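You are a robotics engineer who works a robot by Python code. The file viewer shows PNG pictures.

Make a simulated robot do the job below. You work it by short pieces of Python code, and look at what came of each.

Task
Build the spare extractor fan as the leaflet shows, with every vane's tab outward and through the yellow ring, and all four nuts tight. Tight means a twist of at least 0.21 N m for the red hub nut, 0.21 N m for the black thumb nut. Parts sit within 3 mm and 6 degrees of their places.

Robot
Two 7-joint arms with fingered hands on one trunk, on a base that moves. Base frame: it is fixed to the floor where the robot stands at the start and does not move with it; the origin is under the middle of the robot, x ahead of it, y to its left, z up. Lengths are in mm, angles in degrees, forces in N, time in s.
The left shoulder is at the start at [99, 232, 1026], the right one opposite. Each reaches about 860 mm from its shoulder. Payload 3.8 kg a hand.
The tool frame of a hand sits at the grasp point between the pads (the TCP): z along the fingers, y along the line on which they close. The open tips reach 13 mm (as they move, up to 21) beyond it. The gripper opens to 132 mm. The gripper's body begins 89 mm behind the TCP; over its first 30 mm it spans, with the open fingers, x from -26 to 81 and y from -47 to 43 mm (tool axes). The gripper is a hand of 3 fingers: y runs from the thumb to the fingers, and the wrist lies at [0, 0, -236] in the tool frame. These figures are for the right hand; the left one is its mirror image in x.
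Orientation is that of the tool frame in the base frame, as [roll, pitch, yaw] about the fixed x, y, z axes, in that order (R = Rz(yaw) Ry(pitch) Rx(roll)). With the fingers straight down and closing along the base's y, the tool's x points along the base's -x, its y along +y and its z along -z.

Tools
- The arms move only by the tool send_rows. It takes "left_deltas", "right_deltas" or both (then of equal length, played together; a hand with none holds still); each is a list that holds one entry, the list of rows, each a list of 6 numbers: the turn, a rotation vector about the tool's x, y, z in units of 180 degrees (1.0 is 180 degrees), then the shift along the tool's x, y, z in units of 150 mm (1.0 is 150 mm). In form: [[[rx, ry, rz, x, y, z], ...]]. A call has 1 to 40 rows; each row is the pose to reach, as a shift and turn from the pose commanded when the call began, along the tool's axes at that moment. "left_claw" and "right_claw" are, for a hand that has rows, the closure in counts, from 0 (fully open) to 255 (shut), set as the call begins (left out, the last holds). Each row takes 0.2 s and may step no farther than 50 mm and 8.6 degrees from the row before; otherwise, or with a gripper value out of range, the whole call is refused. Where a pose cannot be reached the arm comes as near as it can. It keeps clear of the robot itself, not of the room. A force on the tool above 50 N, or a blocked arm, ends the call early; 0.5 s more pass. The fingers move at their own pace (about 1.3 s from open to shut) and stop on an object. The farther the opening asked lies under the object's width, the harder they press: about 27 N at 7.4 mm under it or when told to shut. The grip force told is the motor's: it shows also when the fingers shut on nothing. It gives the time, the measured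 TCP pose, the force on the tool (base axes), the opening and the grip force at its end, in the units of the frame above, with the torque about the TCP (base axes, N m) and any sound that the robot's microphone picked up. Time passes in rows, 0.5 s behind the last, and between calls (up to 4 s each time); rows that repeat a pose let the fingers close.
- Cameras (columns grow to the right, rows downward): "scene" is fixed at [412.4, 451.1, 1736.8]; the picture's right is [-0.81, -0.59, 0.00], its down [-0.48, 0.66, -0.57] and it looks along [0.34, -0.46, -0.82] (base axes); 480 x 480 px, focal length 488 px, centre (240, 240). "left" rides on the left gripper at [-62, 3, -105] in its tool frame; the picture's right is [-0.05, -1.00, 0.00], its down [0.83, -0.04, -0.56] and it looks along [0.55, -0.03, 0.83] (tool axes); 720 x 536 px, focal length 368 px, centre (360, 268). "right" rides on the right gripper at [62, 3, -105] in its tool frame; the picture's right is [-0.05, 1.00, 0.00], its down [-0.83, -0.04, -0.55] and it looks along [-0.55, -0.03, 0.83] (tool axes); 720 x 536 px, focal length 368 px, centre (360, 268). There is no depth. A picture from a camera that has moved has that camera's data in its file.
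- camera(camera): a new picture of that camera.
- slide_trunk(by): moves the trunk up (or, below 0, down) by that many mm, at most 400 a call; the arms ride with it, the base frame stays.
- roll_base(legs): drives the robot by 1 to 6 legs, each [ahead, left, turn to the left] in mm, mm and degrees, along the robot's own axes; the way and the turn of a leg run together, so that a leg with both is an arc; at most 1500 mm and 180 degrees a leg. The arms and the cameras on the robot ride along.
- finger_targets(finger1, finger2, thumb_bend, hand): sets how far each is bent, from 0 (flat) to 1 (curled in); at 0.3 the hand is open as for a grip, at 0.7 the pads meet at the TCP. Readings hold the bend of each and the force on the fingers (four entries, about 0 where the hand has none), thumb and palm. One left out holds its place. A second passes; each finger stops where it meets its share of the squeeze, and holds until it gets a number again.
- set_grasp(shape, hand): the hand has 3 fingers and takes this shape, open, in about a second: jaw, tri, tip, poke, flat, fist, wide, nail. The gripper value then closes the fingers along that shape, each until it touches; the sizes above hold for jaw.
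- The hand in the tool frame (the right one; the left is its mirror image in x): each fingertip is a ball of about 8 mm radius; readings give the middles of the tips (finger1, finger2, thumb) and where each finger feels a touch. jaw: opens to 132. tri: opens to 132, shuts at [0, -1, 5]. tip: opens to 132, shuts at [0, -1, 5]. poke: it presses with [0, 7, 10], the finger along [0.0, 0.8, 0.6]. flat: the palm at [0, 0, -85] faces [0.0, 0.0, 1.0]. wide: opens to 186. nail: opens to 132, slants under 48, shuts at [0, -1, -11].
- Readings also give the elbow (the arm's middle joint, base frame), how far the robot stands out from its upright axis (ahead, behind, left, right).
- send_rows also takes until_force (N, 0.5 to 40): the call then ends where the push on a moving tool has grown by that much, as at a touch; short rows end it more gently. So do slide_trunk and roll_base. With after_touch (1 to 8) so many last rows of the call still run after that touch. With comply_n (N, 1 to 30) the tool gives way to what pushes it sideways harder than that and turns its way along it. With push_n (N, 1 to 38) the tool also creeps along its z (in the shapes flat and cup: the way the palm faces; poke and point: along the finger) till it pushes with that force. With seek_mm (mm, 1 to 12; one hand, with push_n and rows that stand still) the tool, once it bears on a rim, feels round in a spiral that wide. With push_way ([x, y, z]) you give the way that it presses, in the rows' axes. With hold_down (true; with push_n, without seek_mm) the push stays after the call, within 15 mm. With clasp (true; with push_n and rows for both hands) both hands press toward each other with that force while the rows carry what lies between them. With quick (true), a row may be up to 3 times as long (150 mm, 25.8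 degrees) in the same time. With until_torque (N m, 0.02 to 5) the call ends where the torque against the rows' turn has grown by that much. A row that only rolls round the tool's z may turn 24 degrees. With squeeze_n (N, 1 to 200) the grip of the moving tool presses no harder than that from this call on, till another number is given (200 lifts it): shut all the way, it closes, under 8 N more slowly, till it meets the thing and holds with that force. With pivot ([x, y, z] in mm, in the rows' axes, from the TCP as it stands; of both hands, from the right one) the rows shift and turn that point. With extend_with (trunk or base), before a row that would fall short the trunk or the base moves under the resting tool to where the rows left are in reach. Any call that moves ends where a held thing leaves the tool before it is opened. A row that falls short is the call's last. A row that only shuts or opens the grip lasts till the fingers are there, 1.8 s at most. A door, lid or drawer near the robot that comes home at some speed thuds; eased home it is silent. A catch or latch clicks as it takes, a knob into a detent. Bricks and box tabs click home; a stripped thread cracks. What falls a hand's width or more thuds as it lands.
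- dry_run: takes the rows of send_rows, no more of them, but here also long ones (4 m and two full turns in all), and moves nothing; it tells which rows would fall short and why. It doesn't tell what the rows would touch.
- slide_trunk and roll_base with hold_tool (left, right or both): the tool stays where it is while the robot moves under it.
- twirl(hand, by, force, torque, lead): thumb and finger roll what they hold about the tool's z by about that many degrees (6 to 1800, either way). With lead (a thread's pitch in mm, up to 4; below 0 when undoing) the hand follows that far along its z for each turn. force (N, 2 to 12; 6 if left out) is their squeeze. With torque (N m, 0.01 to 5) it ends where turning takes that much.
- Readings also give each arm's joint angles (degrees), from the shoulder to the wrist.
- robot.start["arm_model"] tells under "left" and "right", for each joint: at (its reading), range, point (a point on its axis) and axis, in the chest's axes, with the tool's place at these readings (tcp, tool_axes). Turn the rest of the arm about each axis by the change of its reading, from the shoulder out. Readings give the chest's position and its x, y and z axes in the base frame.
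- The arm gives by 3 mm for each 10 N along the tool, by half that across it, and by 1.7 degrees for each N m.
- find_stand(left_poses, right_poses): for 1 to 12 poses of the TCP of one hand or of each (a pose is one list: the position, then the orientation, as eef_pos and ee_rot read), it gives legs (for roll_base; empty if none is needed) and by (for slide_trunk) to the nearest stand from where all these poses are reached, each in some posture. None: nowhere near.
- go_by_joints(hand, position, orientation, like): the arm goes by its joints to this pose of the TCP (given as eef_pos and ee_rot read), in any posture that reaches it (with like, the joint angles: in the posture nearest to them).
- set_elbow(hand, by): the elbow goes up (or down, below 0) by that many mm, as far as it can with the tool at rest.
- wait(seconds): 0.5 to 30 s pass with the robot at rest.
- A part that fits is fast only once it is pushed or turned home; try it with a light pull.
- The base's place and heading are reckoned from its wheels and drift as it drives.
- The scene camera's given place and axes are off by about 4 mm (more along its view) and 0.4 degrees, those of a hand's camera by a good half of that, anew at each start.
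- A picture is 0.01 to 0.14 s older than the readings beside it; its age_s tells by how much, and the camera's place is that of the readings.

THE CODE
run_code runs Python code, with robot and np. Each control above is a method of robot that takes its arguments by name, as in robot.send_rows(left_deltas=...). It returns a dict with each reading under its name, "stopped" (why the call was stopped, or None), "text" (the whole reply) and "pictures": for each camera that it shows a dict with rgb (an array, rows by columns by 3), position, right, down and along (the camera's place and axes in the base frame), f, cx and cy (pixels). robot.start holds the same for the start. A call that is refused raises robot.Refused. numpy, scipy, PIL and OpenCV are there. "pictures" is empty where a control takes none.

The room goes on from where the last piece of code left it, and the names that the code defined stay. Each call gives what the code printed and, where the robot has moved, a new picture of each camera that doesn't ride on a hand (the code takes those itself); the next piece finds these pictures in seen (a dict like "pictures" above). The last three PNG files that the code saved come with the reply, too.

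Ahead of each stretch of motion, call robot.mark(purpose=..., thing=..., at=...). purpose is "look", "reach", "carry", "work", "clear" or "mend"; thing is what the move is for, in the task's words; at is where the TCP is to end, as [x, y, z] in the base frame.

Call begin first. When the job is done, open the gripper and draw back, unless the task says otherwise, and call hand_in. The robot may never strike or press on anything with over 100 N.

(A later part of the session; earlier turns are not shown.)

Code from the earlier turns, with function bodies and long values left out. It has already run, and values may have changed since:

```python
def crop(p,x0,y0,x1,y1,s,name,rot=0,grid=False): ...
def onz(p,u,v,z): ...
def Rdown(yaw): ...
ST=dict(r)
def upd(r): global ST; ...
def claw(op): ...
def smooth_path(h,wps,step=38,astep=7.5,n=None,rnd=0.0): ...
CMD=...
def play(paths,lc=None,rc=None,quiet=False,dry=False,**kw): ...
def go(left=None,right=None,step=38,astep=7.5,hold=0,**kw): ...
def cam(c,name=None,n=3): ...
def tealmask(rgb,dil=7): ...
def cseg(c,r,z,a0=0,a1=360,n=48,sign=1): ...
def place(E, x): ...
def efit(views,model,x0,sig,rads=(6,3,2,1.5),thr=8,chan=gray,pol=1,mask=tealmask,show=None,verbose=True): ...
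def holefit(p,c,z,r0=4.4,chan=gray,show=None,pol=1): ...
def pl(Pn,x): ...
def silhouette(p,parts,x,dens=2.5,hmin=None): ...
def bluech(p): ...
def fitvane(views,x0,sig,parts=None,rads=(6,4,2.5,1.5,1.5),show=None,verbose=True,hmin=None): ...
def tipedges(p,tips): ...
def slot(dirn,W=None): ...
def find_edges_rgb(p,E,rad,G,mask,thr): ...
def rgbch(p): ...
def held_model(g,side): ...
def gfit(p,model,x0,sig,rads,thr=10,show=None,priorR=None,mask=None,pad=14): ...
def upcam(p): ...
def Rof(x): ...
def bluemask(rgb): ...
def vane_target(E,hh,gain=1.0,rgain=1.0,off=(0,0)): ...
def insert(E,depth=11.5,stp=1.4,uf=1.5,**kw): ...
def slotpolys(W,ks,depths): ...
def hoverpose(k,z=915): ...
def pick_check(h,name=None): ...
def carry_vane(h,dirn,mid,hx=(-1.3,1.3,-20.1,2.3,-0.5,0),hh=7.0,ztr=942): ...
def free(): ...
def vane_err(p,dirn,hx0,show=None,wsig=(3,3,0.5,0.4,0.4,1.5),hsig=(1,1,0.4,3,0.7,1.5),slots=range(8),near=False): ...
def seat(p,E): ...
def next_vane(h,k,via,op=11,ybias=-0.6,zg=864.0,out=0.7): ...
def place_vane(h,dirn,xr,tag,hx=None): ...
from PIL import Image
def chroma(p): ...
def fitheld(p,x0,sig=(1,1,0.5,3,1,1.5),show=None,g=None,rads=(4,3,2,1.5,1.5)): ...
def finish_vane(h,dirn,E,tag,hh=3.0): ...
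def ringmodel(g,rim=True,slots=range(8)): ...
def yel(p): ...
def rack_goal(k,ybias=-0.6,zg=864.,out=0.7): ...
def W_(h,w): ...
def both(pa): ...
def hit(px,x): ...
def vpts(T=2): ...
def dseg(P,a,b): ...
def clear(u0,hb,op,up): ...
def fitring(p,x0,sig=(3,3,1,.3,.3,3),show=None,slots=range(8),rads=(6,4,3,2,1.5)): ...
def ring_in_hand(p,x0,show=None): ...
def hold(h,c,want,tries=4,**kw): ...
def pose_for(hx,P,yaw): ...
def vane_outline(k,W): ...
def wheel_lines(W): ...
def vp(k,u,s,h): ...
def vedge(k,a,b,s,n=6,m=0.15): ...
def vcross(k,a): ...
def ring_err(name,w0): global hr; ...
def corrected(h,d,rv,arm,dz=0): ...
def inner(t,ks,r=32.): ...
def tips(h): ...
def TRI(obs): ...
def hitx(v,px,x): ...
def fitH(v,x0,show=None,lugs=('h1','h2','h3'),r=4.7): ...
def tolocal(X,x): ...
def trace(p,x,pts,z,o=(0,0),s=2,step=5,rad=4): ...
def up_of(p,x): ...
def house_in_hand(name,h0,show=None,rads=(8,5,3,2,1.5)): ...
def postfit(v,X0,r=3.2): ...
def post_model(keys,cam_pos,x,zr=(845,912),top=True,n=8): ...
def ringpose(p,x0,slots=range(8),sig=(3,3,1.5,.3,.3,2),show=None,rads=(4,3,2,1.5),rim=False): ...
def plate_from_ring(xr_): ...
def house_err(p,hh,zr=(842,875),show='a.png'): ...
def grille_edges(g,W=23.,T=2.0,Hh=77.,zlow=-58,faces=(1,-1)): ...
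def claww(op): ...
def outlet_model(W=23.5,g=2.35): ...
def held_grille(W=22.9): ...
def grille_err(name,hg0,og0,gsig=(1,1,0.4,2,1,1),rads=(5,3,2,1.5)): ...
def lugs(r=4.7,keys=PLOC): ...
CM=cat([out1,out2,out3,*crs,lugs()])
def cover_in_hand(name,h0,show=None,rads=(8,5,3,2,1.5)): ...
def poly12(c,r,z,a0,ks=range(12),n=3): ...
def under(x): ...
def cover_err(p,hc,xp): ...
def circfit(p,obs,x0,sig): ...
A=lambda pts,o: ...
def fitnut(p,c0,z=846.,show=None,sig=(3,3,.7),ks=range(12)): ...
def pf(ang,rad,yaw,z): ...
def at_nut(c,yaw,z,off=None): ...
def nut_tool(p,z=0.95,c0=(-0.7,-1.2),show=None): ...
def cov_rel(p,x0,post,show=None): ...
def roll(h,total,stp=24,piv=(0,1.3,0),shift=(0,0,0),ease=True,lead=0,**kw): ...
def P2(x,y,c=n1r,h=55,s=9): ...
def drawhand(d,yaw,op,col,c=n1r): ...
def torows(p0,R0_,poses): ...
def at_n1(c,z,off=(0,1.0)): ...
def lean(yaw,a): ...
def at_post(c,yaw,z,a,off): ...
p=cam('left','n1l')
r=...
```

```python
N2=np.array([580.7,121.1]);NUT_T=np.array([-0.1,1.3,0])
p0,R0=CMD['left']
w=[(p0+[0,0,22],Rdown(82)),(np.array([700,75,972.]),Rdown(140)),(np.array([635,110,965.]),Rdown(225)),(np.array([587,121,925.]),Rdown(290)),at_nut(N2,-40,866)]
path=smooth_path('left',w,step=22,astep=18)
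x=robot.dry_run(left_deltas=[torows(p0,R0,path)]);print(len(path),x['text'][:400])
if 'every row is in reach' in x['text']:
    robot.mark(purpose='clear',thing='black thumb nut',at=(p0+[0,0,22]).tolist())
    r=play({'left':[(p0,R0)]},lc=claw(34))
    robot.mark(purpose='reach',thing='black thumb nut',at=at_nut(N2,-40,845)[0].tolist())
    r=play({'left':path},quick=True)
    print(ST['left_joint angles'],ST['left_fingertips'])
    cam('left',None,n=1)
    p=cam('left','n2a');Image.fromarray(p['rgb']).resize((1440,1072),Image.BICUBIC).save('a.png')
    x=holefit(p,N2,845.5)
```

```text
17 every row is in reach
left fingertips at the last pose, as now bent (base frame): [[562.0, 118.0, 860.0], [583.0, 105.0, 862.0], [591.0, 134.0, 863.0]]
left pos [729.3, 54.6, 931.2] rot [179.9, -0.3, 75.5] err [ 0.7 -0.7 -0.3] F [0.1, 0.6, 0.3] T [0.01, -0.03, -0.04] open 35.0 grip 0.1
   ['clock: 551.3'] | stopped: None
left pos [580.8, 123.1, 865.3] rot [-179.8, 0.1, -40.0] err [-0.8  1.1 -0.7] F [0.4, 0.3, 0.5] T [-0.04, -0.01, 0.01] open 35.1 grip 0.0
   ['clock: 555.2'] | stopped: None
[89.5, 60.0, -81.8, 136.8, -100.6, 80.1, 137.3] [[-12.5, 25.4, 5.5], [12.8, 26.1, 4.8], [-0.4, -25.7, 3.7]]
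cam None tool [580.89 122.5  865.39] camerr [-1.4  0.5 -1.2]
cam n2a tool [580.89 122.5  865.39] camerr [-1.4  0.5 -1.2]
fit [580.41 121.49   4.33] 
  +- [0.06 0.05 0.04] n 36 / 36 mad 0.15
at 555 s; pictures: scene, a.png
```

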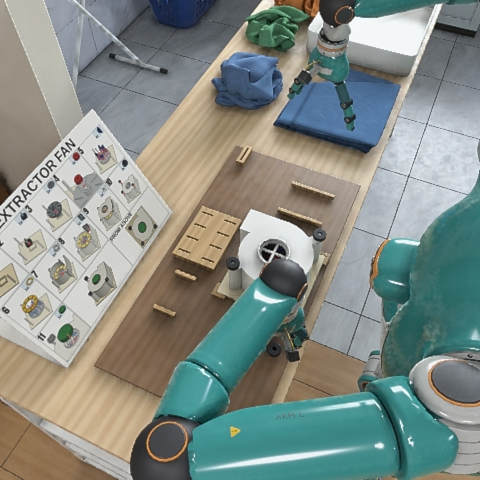

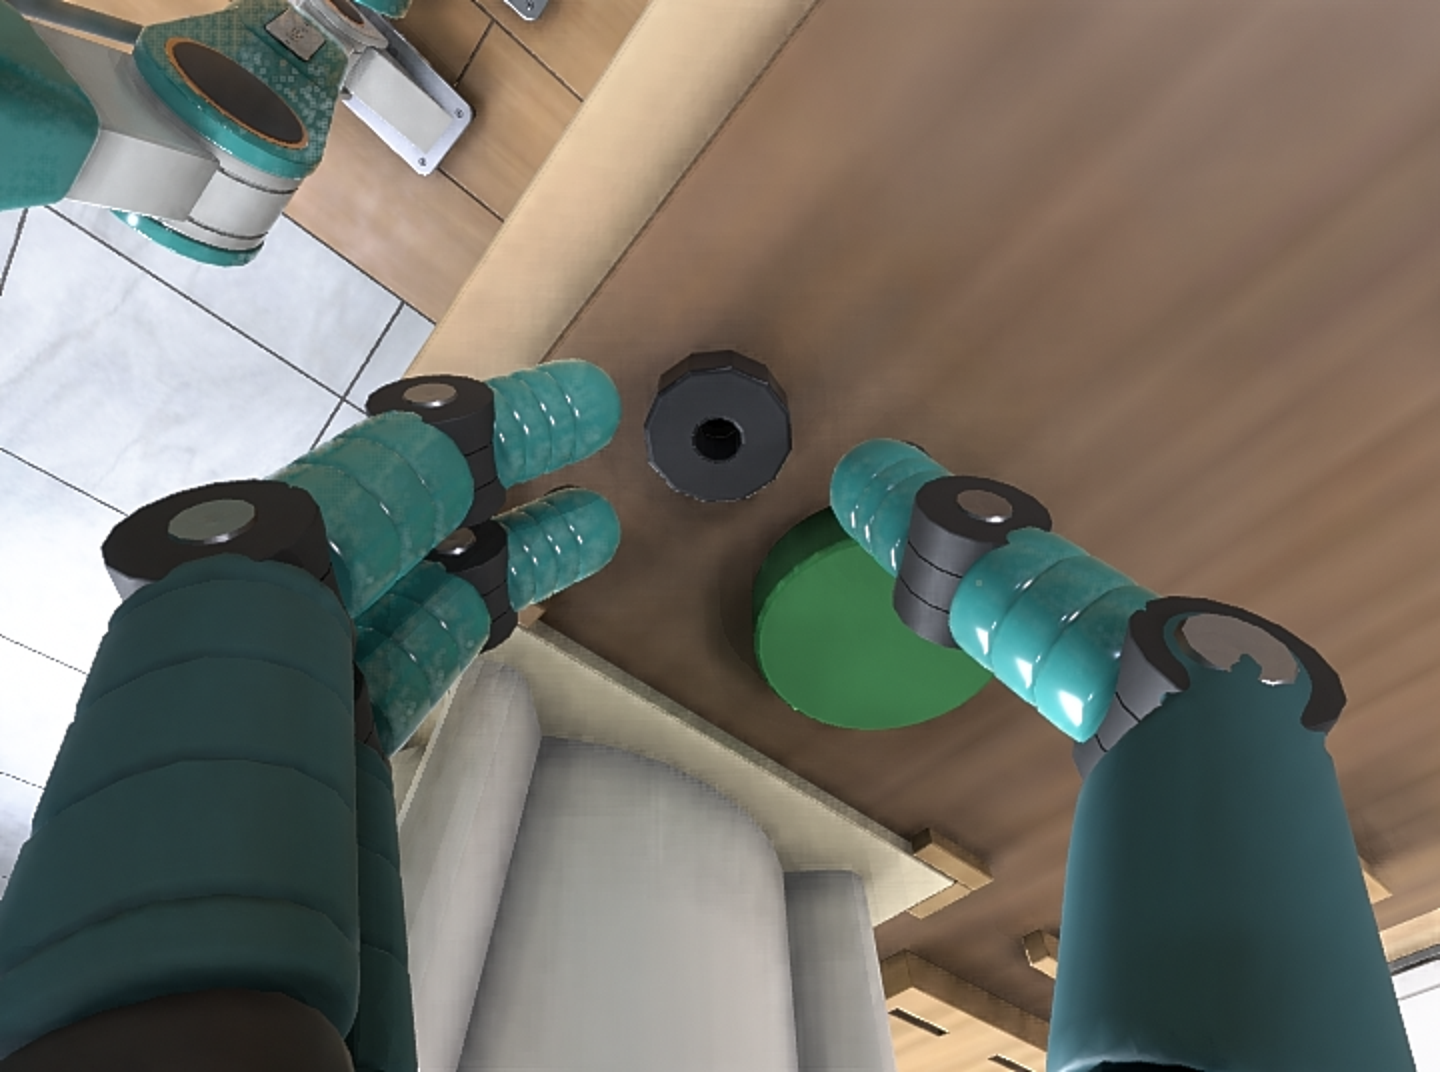

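```python
N2=x[:2].copy()
r=play({'left':[at_nut(N2,-40,z) for z in (860,854,849,846,845.2)]})
print(ST['left_finger forces'])
r=hold('left',255,8,3,squeeze_n=12)
cam('left',None,n=1)
p=cam('left','n2b');crop(p,290,130,430,290,5,'c.png')
print('nut',nut_tool(p,845.5-p['tool'][0][2]))
ff=ST['left_finger forces']
if min(ff[0],ff[1],ff[4])>2:
    P2_=np.array([604.2,31.2])
    p0,R0=CMD['left']
    w=[(p0+[0,0,24],R0),(p0+[4,-8,105],Rdown(-33)),(np.array([595,75,982.]),Rdown(-29)),at_nut(P2_,-26,987)]
    robot.mark(purpose='carry',thing='black thumb nut',at=[P2_[0],P2_[1],938])
    r=go(left=w,step=30,astep=8)
    print(ST['left_joint angles'],ST['left_fingertips'],ST['left_finger forces'])
    cam('left',None,n=1)
    p=cam('left','n2c');Image.fromarray(p['rgb']).resize((1440,1072),Image.BICUBIC).save('a.png')
    print('nut',nut_tool(p,0.3))
    crop(p,290,130,430,290,8,'b.png')
```

```text
left pos [580.8, 123.2, 844.4] rot [179.9, 0.1, -40.2] err [-0.5  0.8 -0.8] F [-0.2, -0.6, 0.1] T [-0.01, 0.03, 0.0] open 35.1 grip 0.1
   ['clock: 556.7'] | stopped: None
[0.0, 0.0, 0.0, 0.0, 0.1, 0.1]
left pos [581.2, 122.7, 844.8] rot [180.0, 0.1, -40.2] err [-0.1  0.3 -0.4] F [0.6, 0.1, 0.5] T [0.0, 0.0, 0.01] open 20.5 grip 8.8
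   ['clock: 557.8'] | stopped: None
   tips [[-12.4, 16.6, 5.3], [11.9, 16.7, 5.0], [0.1, -19.9, 3.9]] ff [3.6, 3.3, 0.0, 0.1, 6.7, 0.0] {'left_touch': [[-8.1, 12.2, 5.1], [7.7, 12.4, 5.1], [1.4, -13.1, 4.3]]}
cam None tool [581.32 122.31 844.95] camerr [ 0.1 -0.5 -0.4]
cam n2b tool [581.32 122.31 844.95] camerr [ 0.1 -0.5 -0.4]
nut [0.51 0.38 4.3 ]
left pos [603.3, 32.7, 986.5] rot [179.9, -0.2, -26.1] err [-1.6  0.4 -0.5] F [0.5, -0.4, 1.0] T [0.04, 0.01, -0.04] open 19.3 grip 12.0
   ['clock: 560.1'] | stopped: None
[106.6, 46.9, -71.6, 126.9, -79.8, 87.8, 157.2] [[-12.3, 16.6, 4.9], [11.9, 16.7, 5.0], [0.5, -19.2, 4.8]] [5.7, 5.4, 0.1, 0.0, 10.3, 0.0]
cam None tool [603.72  31.94 987.01] camerr [-2.  -1.3  0.4]
cam n2c tool [603.72  31.94 987.01] camerr [-2.  -1.3  0.4]
nut [1.03 0.9  4.23]
at 560 s; pictures: scene, c.png, a.png, b.png
```

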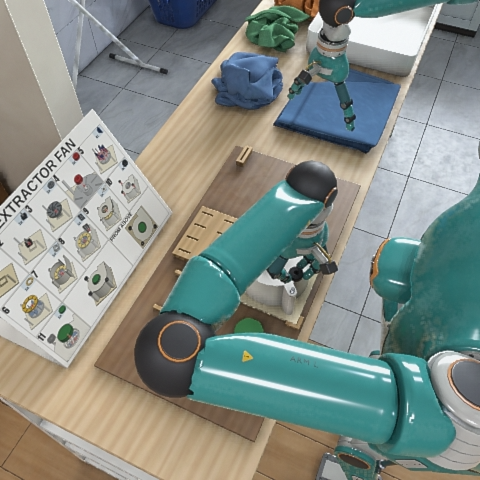

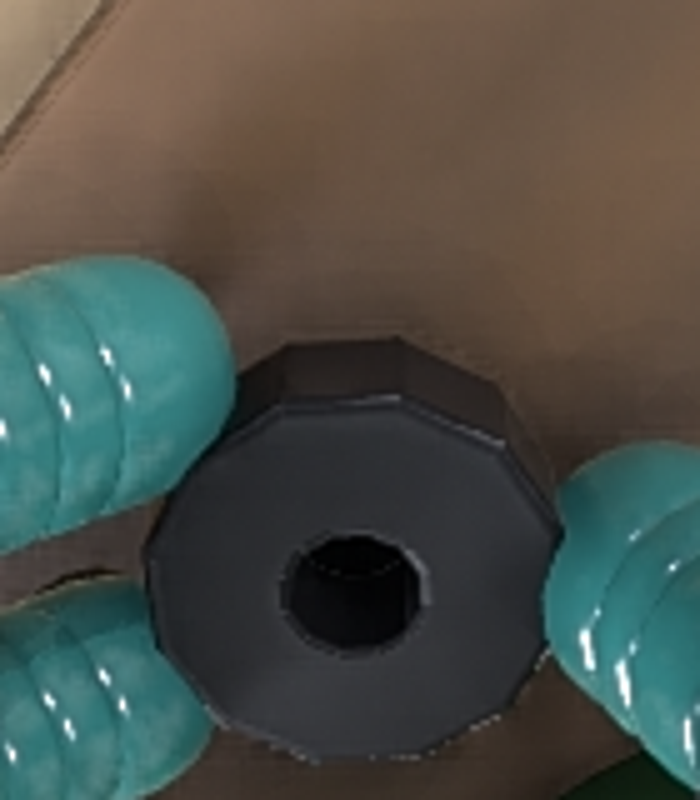

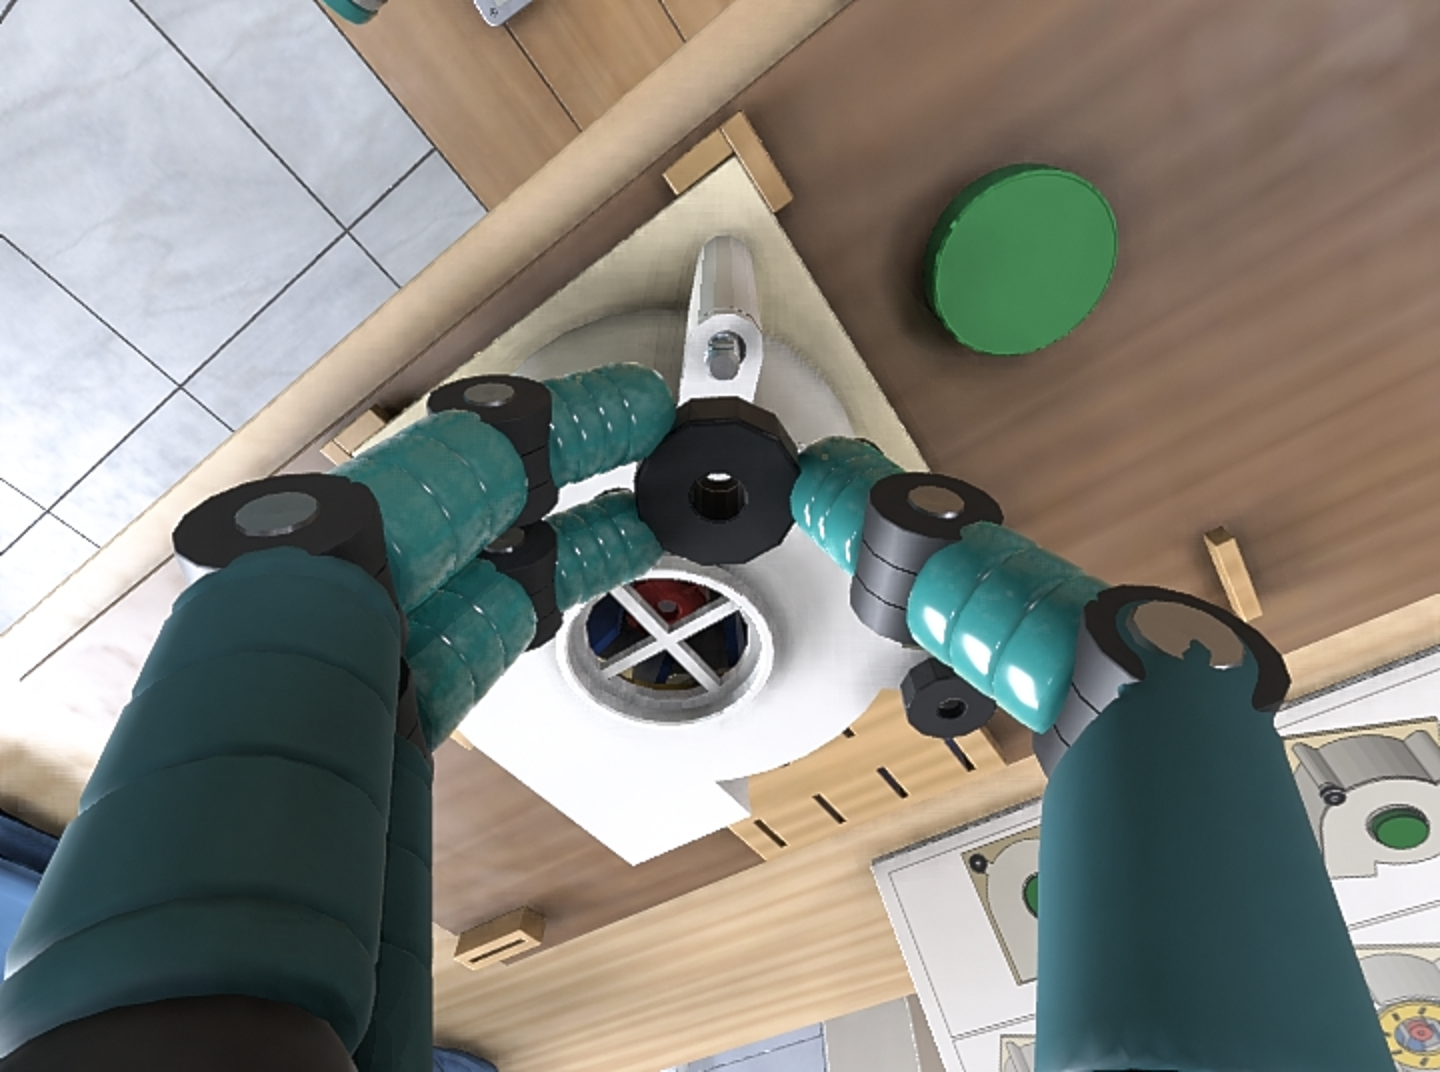

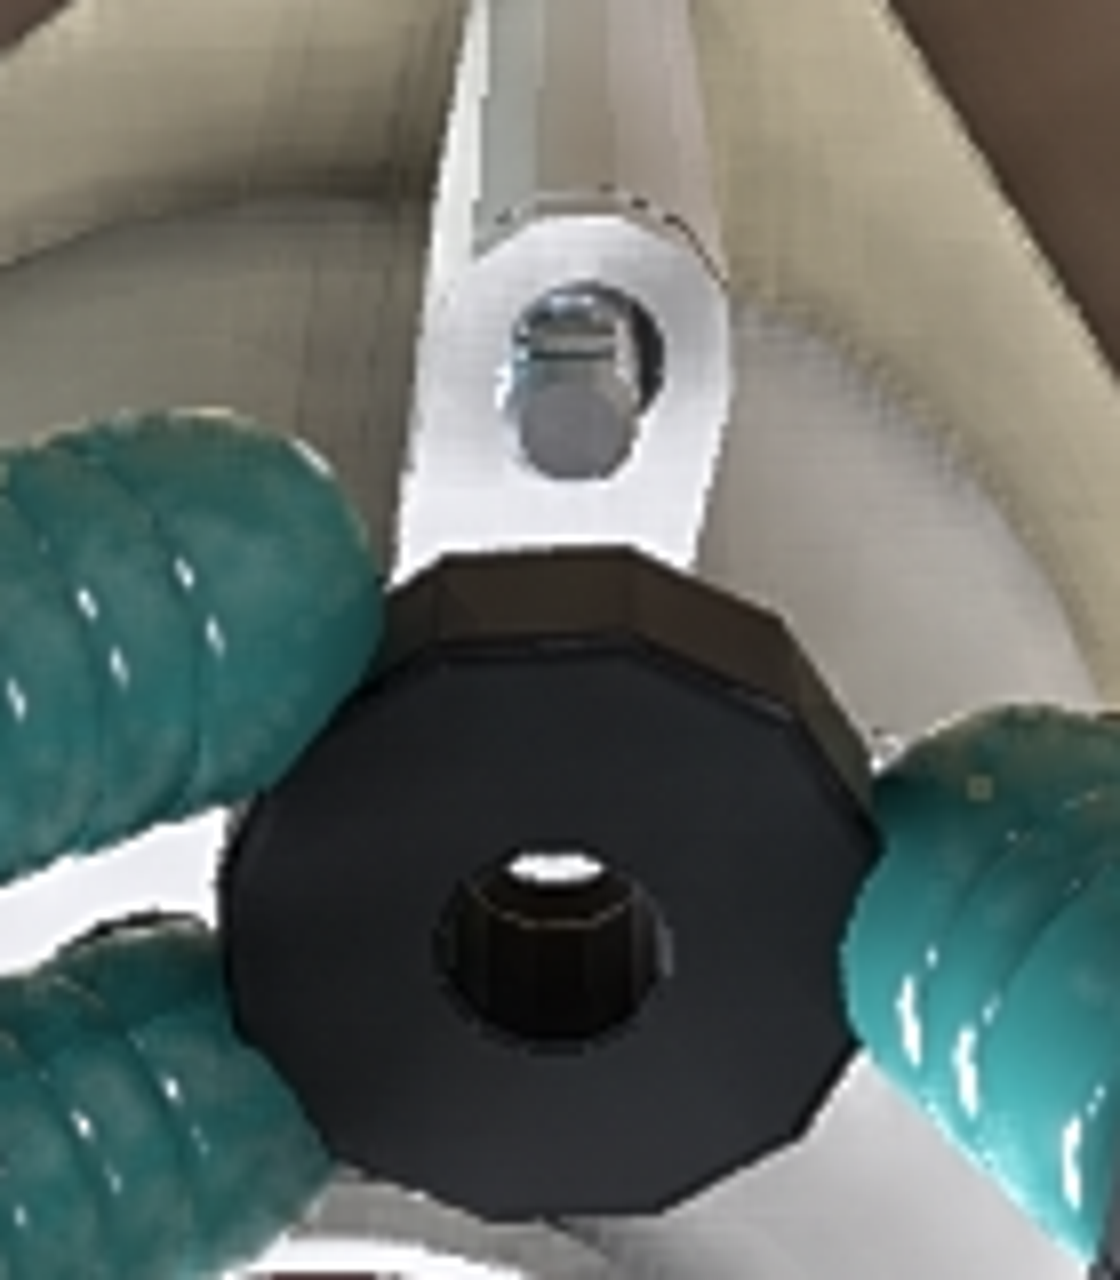

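```python
t=onz(p,290+572/8,130+431/8,929.8);print('tip',t)
x=efit(p,lambda x,i:cseg(x[:2],x[2],929.8,n=24),[t[0],t[1],3],[1,1,0.2],rads=(2,1.5),thr=4);P2_=(x[:2]+t[:2])/2
XC2,info=gfit(p,lambda x:place(CM,x),[679.5,-26.5,918.9,0,0,10.3],(3,3,1,0.15,0.15,2),(6,3,2,1.5),mask=tealmask(p['rgb'],3));print(XC2,info)
r=go(left=[at_post(P2_,-22,948,0,(0.4,1.1))],step=12,astep=4)
cam('left',None,n=1)
p=cam('left','n2d');print('nut',nut_tool(p,1.1))
e=cov_rel(p,XC2,P2_,show='a.png');crop(p,290,130,430,290,8,'b.png');print(ST['left_joint angles'])
```

```text
tip [604.27  31.61 929.8 ]
fit [604.49  31.53   2.99] 
  +- [0.16 0.1  0.08] n 19 / 24 mad 0.25
[679.57 -25.17 919.26   0.04   0.1   10.1 ] {'n': 84, 'N': 143, 'mad': 0.12, 'sd': array([0.19, 0.11, 0.24, 0.1 , 0.1 , 0.06])}
left pos [603.9, 33.2, 947.3] rot [-179.9, 0.0, -21.9] err [-0.5  0.5 -0.7] F [-0.1, -0.6, -0.7] T [0.02, -0.02, 0.0] open 19.3 grip 11.9
   ['clock: 561.5'] | stopped: None
cam None tool [603.76  32.91 947.69] camerr [-1.4  0.1 -0.3]
cam n2d tool [603.76  32.91 947.69] camerr [-1.4  0.1 -0.3]
nut [0.57 0.91 4.19]
cover [678.84 -25.12 919.31   0.07   0.09  10.07] 70 0.12 post [603.68  31.66]
post in tool [ 0.37  1.21 17.84]
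[104.3, 45.9, -76.1, 127.7, -85.2, 84.7, 162.3]
at 562 s; pictures: scene, a.png, b.png
```

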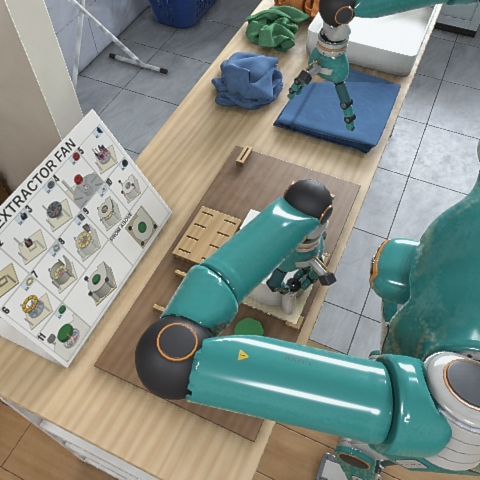

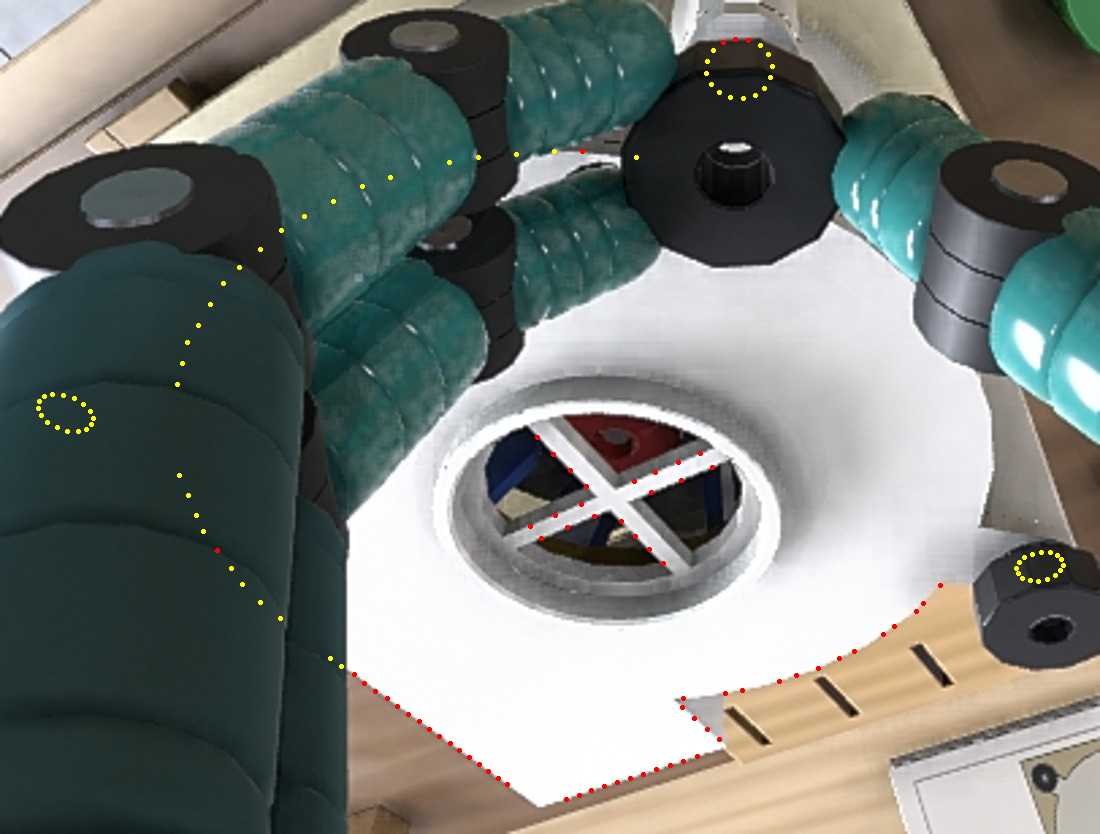

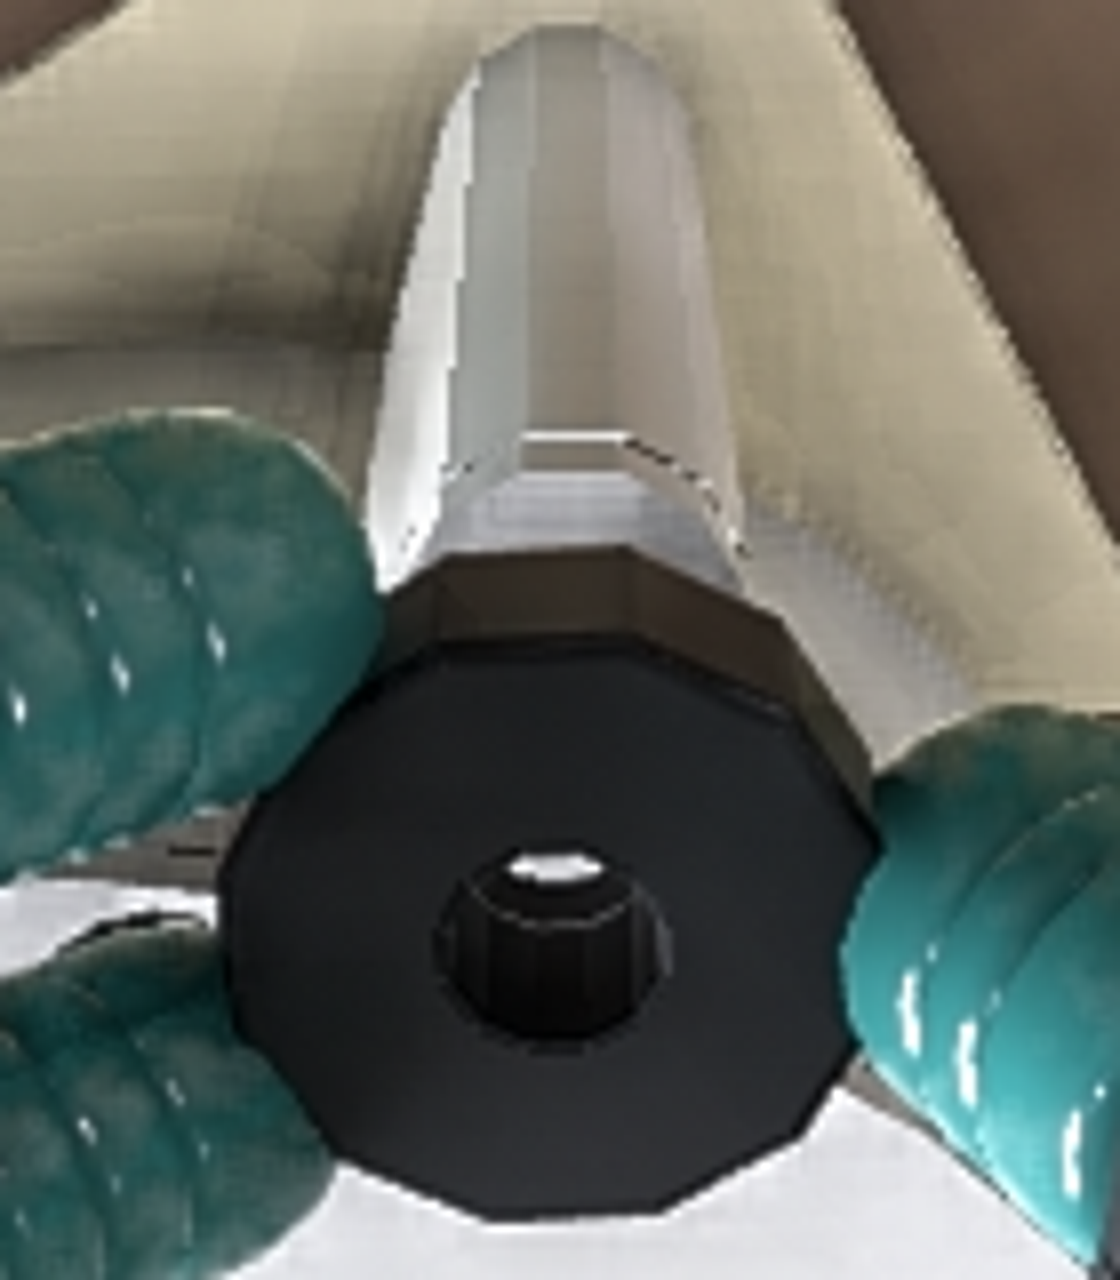

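```python
p0,R0=CMD['left']
x=robot.dry_run(left_deltas=[[[0,0,322*k/14/180,0,0,12/150] for k in range(1,15)]]);print(x['text'][:300])
r=play({'left':[(p0-[0,0,z],R0) for z in (1.5,3,4.5,6,7.5,9,10.5,12,13)]},until_force=2.5)
print(ST['left_fingertips'],ST['left_finger forces'],ST.get('left_touch'))
z=ST['left_eef_pos'][2]
if r['stopped'] and z<940 and 'every row is in reach' in x['text']:
    robot.mark(purpose='work',thing='black thumb nut',at=CMD['left'][0].tolist())
    r=roll('left',322,piv=(0.3,1.2,0),push_n=2.5,until_torque=0.15)
cam('left',None,n=1)
p=cam('left','n2e');print('nut',nut_tool(p,1.1))
e=cov_rel(p,XC2,P2_);crop(p,260,130,460,330,6,'b.png');print(CMD['left'][0])
```

```text
every row is in reach
left fingertips at the last pose, as now bent (base frame): [[597.0, 14.0, 931.0], [621.0, 20.0, 931.0], [599.0, 51.0, 932.0]]
left pos [605.4, 32.3, 937.7] rot [-179.9, 0.0, -21.9] err [ 0.9 -0.7  0.5] F [0.0, 0.1, 0.9] T [-0.01, 0.0, -0.03] open 19.2 grip 12.4
   ['clock: 563.9', "stopped in row 9 (left hand): the force on the tool changed by as much as was asked; the commanded pose now lies on the row's line, as far along as the tool got"] | stopped: stopped in row 9 (left hand): the force on the tool changed by as much as was asked; the commanded pose now lies on the row's line, as far along as the tool got
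[[-12.3, 16.6, 4.9], [11.9, 16.7, 5.0], [0.5, -19.2, 4.8]] [6.1, 5.6, 0.1, 0.0, 10.5, 0.0] [[-7.8, 12.0, 5.2], [8.2, 13.6, 5.3], [0.1, -12.4, 3.6]]
left pos [603.7, 31.6, 935.8] rot [179.7, 0.1, 15.7] err [-0.1 -1.3  0.2] F [-2.0, -1.7, 1.4] T [-0.04, -0.01, 0.02] open 19.2 grip 11.7
   ['clock: 567.9'] | stopped: None
   turned 322.1 j7 -159.6 dz -1.9 tips [[-12.3, 16.4, 4.9], [11.9, 16.7, 5.0], [0.5, -19.2, 4.8]] ff [7.2, 6.8, 0.0, 0.0, 11.1, 0.0] [[-7.9, 14.0, 4.6], [9.3, 13.6, 5.4], [1.1, -12.2, 4.3]] []
cam None tool [603.6   32.19 935.84] camerr [-0.5 -0.9  0.5]
cam n2e tool [603.6   32.19 935.84] camerr [-0.5 -0.9  0.5]
nut [0.55 1.35 4.35]
cover [679.65 -25.46 919.11  -0.2    0.01  11.09] 40 0.36 post [603.49  29.98]
post in tool [-0.7   2.09  6.19]
[603.81  32.86 935.63]
at 568 s; pictures: scene, b.png
```

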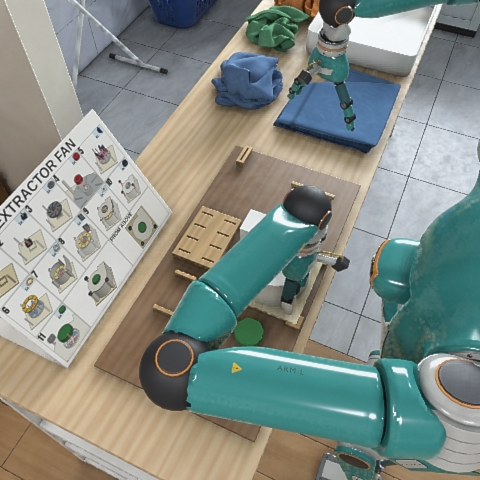

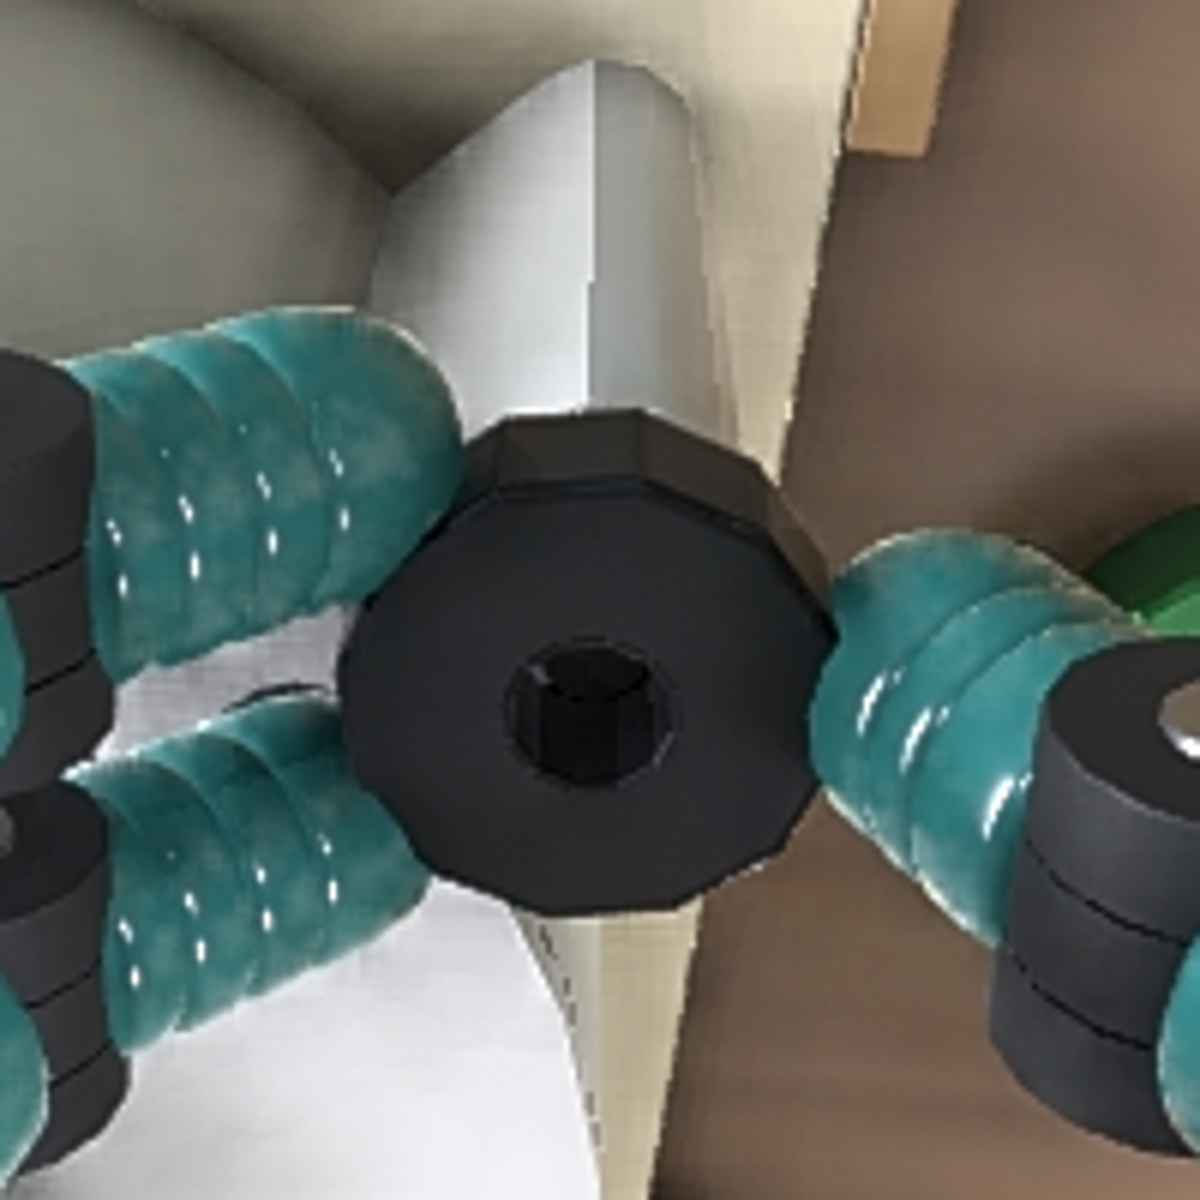

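```python
for k,(sb,sf) in enumerate([((-0.3,-0.3,0),-1.3),((0,0,0),-1.1),((0,0,0),-0.7)]):
    r=roll('left',-322,lead=1,shift=sb,left_claw=claw(32))
    r=roll('left',322,lead=1,shift=(0,0,sf),left_claw=255,squeeze_n=10,until_torque=0.14)
    cam('left',None,n=1);p=cam('left','n2f%d'%k);crop(p,260,130,460,330,5,'abc'[k]+'.png');print('CMD',CMD['left'][0])
    if r['stopped'] or np.linalg.norm(r['left_wrist_force'])>5: break
```

```text
left pos [605.5, 32.7, 936.2] rot [-179.9, -0.2, -22.0] err [1.1 0.2 0.6] F [-0.3, 0.9, -1.4] T [0.01, -0.03, 0.03] open 31.8 grip 0.1
   ['clock: 572.2'] | stopped: None
   turned -322.5 j7 162.9 dz 0.4 tips [[-12.8, 24.4, 5.4], [11.3, 23.6, 5.2], [0.0, -24.7, 3.9]] ff [0.0, 0.0, 0.0, 0.1, 0.0, 0.0] None []
left pos [603.6, 32.2, 934.8] rot [179.9, 0.0, 15.8] err [-0.4 -0.4  0.5] F [0.2, -2.1, 0.6] T [-0.01, 0.03, 0.06] open 21.6 grip 9.9
   ['clock: 576.5'] | stopped: None
   turned 322.1 j7 -159.2 dz -1.4 tips [[-12.0, 15.9, 5.3], [11.6, 16.1, 4.7], [1.0, -20.6, 2.7]] ff [5.1, 5.4, 0.1, 0.0, 8.0, 0.0] [[-7.9, 12.3, 4.9], [8.3, 13.7, 4.5], [-0.9, -13.5, 2.2]] []
cam None tool [603.39  32.26 934.01] camerr [-1.3 -0.6 -1.1]
cam n2f0 tool [603.39  32.26 934.01] camerr [-1.3 -0.6 -1.1]
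CMD [603.95  32.6  934.3 ]
left pos [603.9, 32.2, 934.9] rot [-179.8, -0.1, -21.9] err [-0.9 -0.4  0.6] F [-0.1, 0.1, 0.2] T [0.01, 0.01, 0.0] open 32.7 grip 0.1
   ['clock: 580.7'] | stopped: None
   turned -322.1 j7 162.9 dz 0.1 tips [[-11.5, 24.5, 6.3], [11.9, 24.2, 5.6], [0.4, -24.7, 4.1]] ff [0.0, 0.1, 0.0, 0.0, 0.1, 0.0] None []
left pos [603.7, 32.0, 934.0] rot [179.8, -0.1, 15.9] err [-0.1 -0.9  0.9] F [2.1, -1.5, -0.2] T [-0.05, -0.01, 0.04] open 21.0 grip 10.2
   ['clock: 584.8'] | stopped: None
   turned 322.1 j7 -159.2 dz -0.9 tips [[-12.5, 17.5, 4.9], [11.7, 16.9, 5.0], [-0.3, -19.3, 2.7]] ff [4.8, 6.4, 0.0, 0.0, 7.5, 0.0] [[-9.5, 12.6, 5.5], [9.2, 12.9, 5.3], [0.2, -11.8, 1.9]] []
cam None tool [603.18  32.44 933.12] camerr [-1.7 -0.6 -0.6]
cam n2f1 tool [603.18  32.44 933.12] camerr [-1.7 -0.6 -0.6]
CMD [603.85  32.88 933.09]
left pos [603.8, 32.7, 933.4] rot [179.8, 0.0, -21.7] err [-0.9 -0.1  0.3] F [-0.5, -0.6, -0.5] T [0.0, -0.01, 0.0] open 31.2 grip 0.2
   ['clock: 589.0'] | stopped: None
   turned -322.1 j7 162.9 dz -0.6 tips [[-12.3, 24.1, 4.7], [12.4, 23.6, 5.2], [0.1, -25.0, 3.5]] ff [0.0, 0.0, 0.0, 0.0, 0.0, 0.0] None []
left pos [603.1, 33.3, 931.9] rot [-179.9, 0.1, 16.0] err [-0.6  0.5 -0.3] F [-1.7, 2.0, 0.3] T [0.01, 0.04, 0.04] open 20.7 grip 9.8
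   ['clock: 593.2'] | stopped: None
   turned 322.2 j7 -159.3 dz -1.5 tips [[-11.7, 18.0, 5.1], [11.9, 17.3, 4.7], [-0.8, -18.4, 4.0]] ff [4.2, 4.6, 0.1, 0.1, 9.6, 0.0] [[-7.8, 13.0, 5.4], [8.1, 13.1, 4.7], [1.3, -11.3, 4.1]] []
cam None tool [602.75  32.74 931.82] camerr [-2.2 -0.5 -0.9]
cam n2f2 tool [602.75  32.74 931.82] camerr [-2.2 -0.5 -0.9]
CMD [603.73  32.81 932.25]
at 593 s; pictures: scene, a.png, b.png, c.png
```

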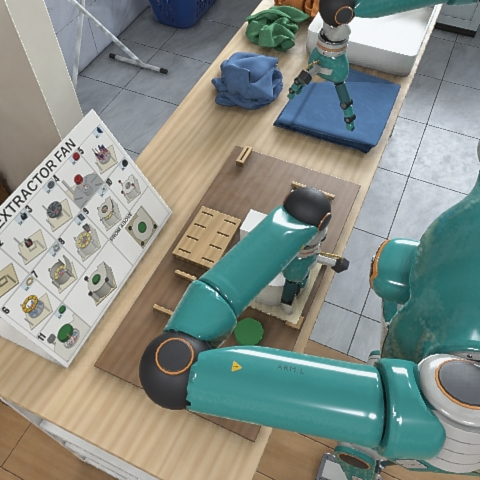

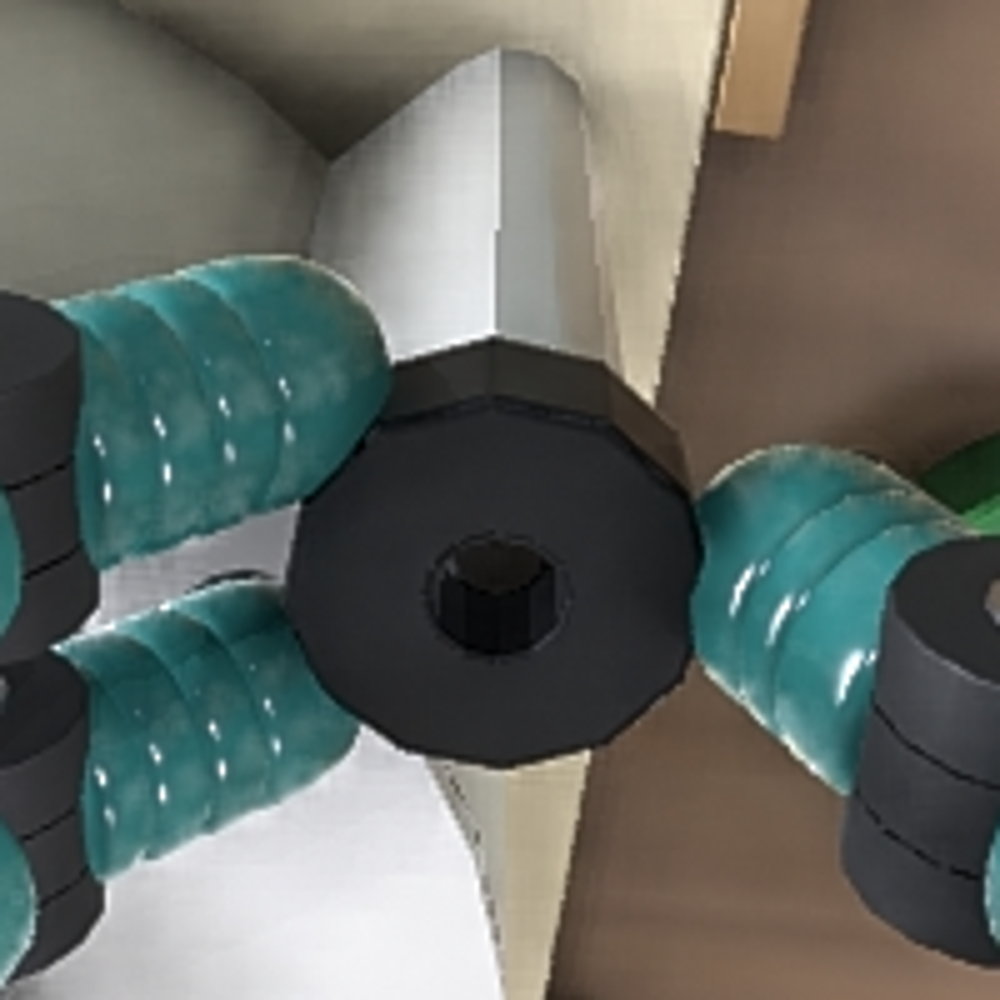

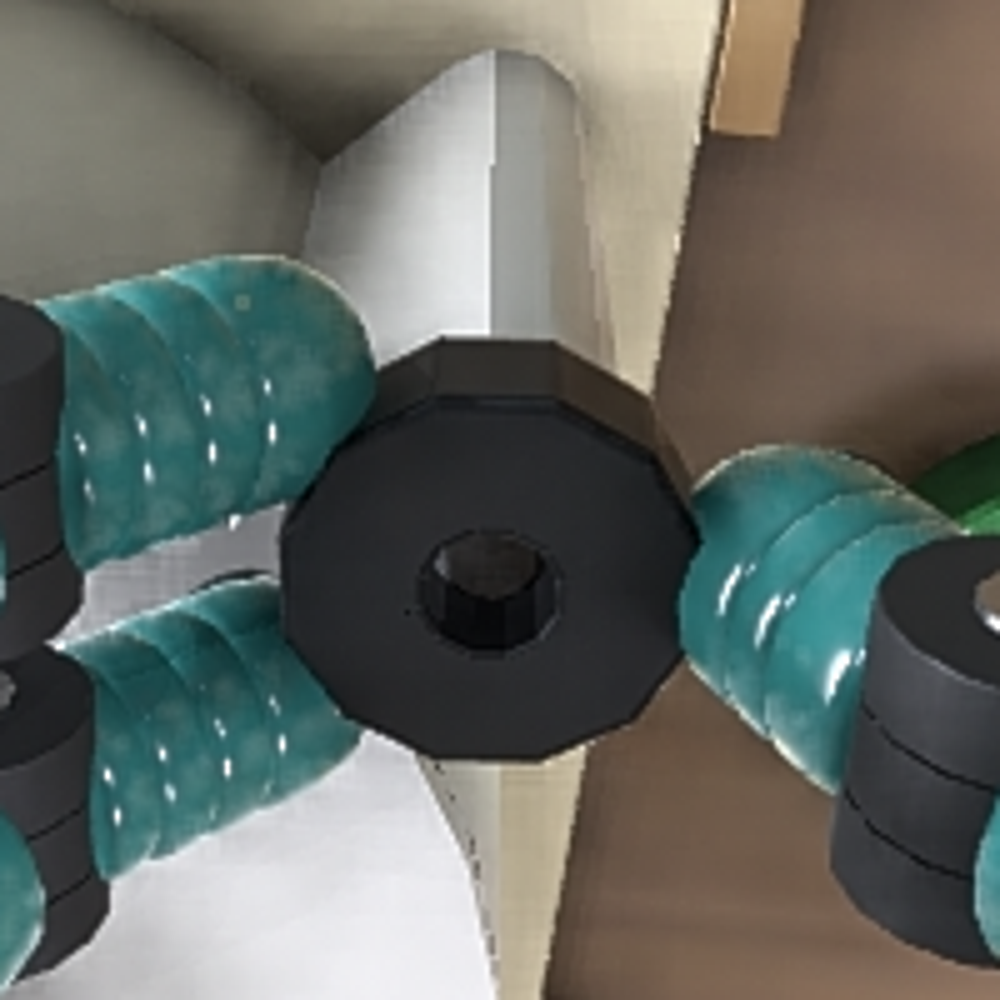

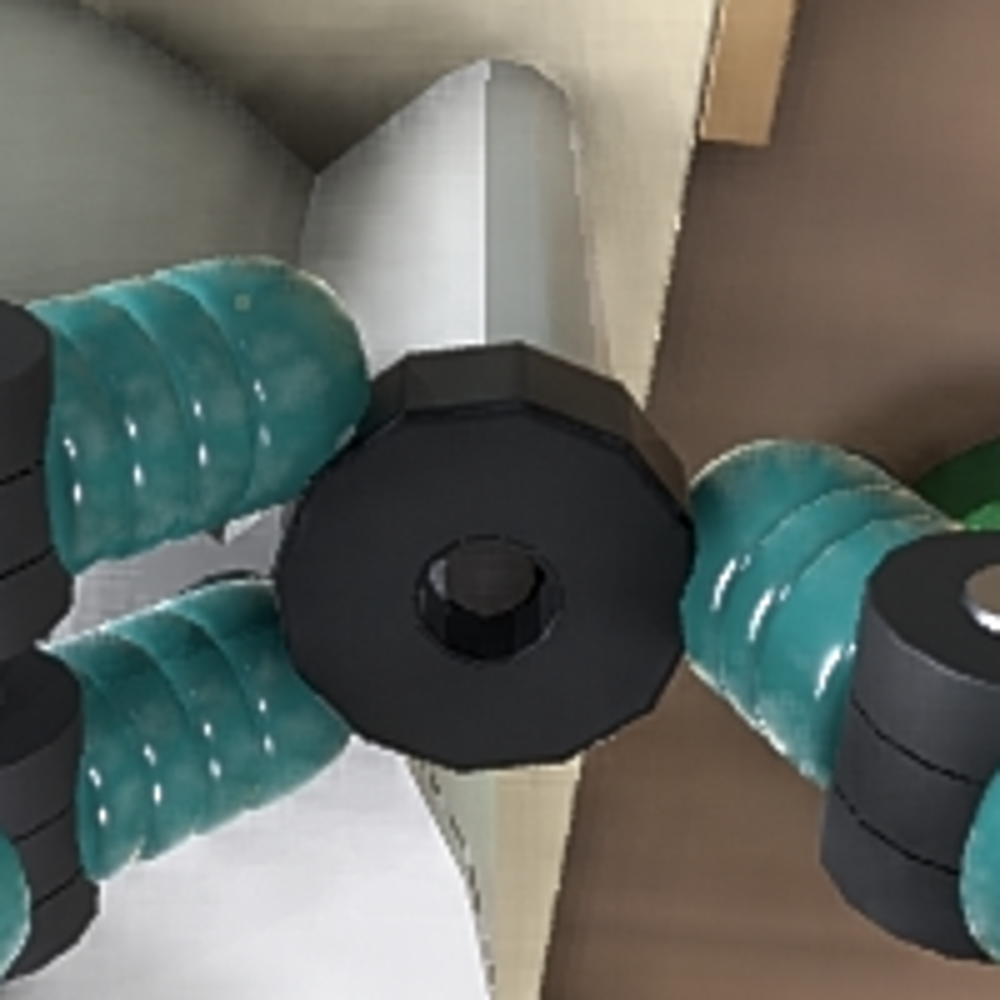

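```python
r=roll('left',-322,lead=1,shift=(0,0,0.2),left_claw=claw(32))
r=roll('left',285,stp=16,lead=1,shift=(0,0,-0.3),left_claw=255,squeeze_n=14,until_torque=0.14)
cam('left',None,n=1)
p=cam('left','n2g');print('nut',nut_tool(p,0.0))
crop(p,260,130,460,330,6,'c.png');print(CMD['left'][0])
```

```text
left pos [603.1, 31.8, 931.5] rot [-179.9, 0.0, -21.9] err [-1.5 -1.  -0.9] F [-0.2, 0.1, -0.4] T [0.0, 0.02, -0.01] open 30.6 grip 0.1
   ['clock: 597.5'] | stopped: None
   turned -322.2 j7 162.9 dz -0.4 tips [[-12.1, 23.0, 5.8], [12.2, 23.7, 4.7], [-0.7, -24.9, 4.3]] ff [0.1, 0.1, 0.0, 0.0, 0.1, 0.1] None []
left pos [604.0, 32.7, 932.0] rot [179.8, -0.3, 62.7] err [1.7 0.5 0.3] F [-0.3, 1.8, 0.1] T [-0.03, -0.02, 0.02] open 18.0 grip 14.1
   ['clock: 602.9', 'stopped in row 20 (left hand): the torque grew by the amount asked; the commanded pose is now the measured one'] | stopped: stopped in row 20 (left hand): the torque grew by the amount asked; the commanded pose is now the measured one
   turned 275.1 j7 -112.2 dz 0.5 tips [[-11.7, 18.2, 4.7], [12.1, 16.8, 4.3], [-0.1, -18.3, 4.6]] ff [6.3, 7.5, 0.0, 0.0, 12.8, 0.0] [[-9.0, 13.0, 5.6], [8.6, 12.4, 5.1], [0.2, -11.8, 3.8]] []
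cam None tool [602.73  32.05 931.56] camerr [-0.  -0.7 -0.5]
cam n2g tool [602.73  32.05 931.56] camerr [-0.  -0.7 -0.5]
nut [-0.21  1.58  4.73]
[602.3   32.19 931.66]
at 603 s; pictures: scene, c.png
```

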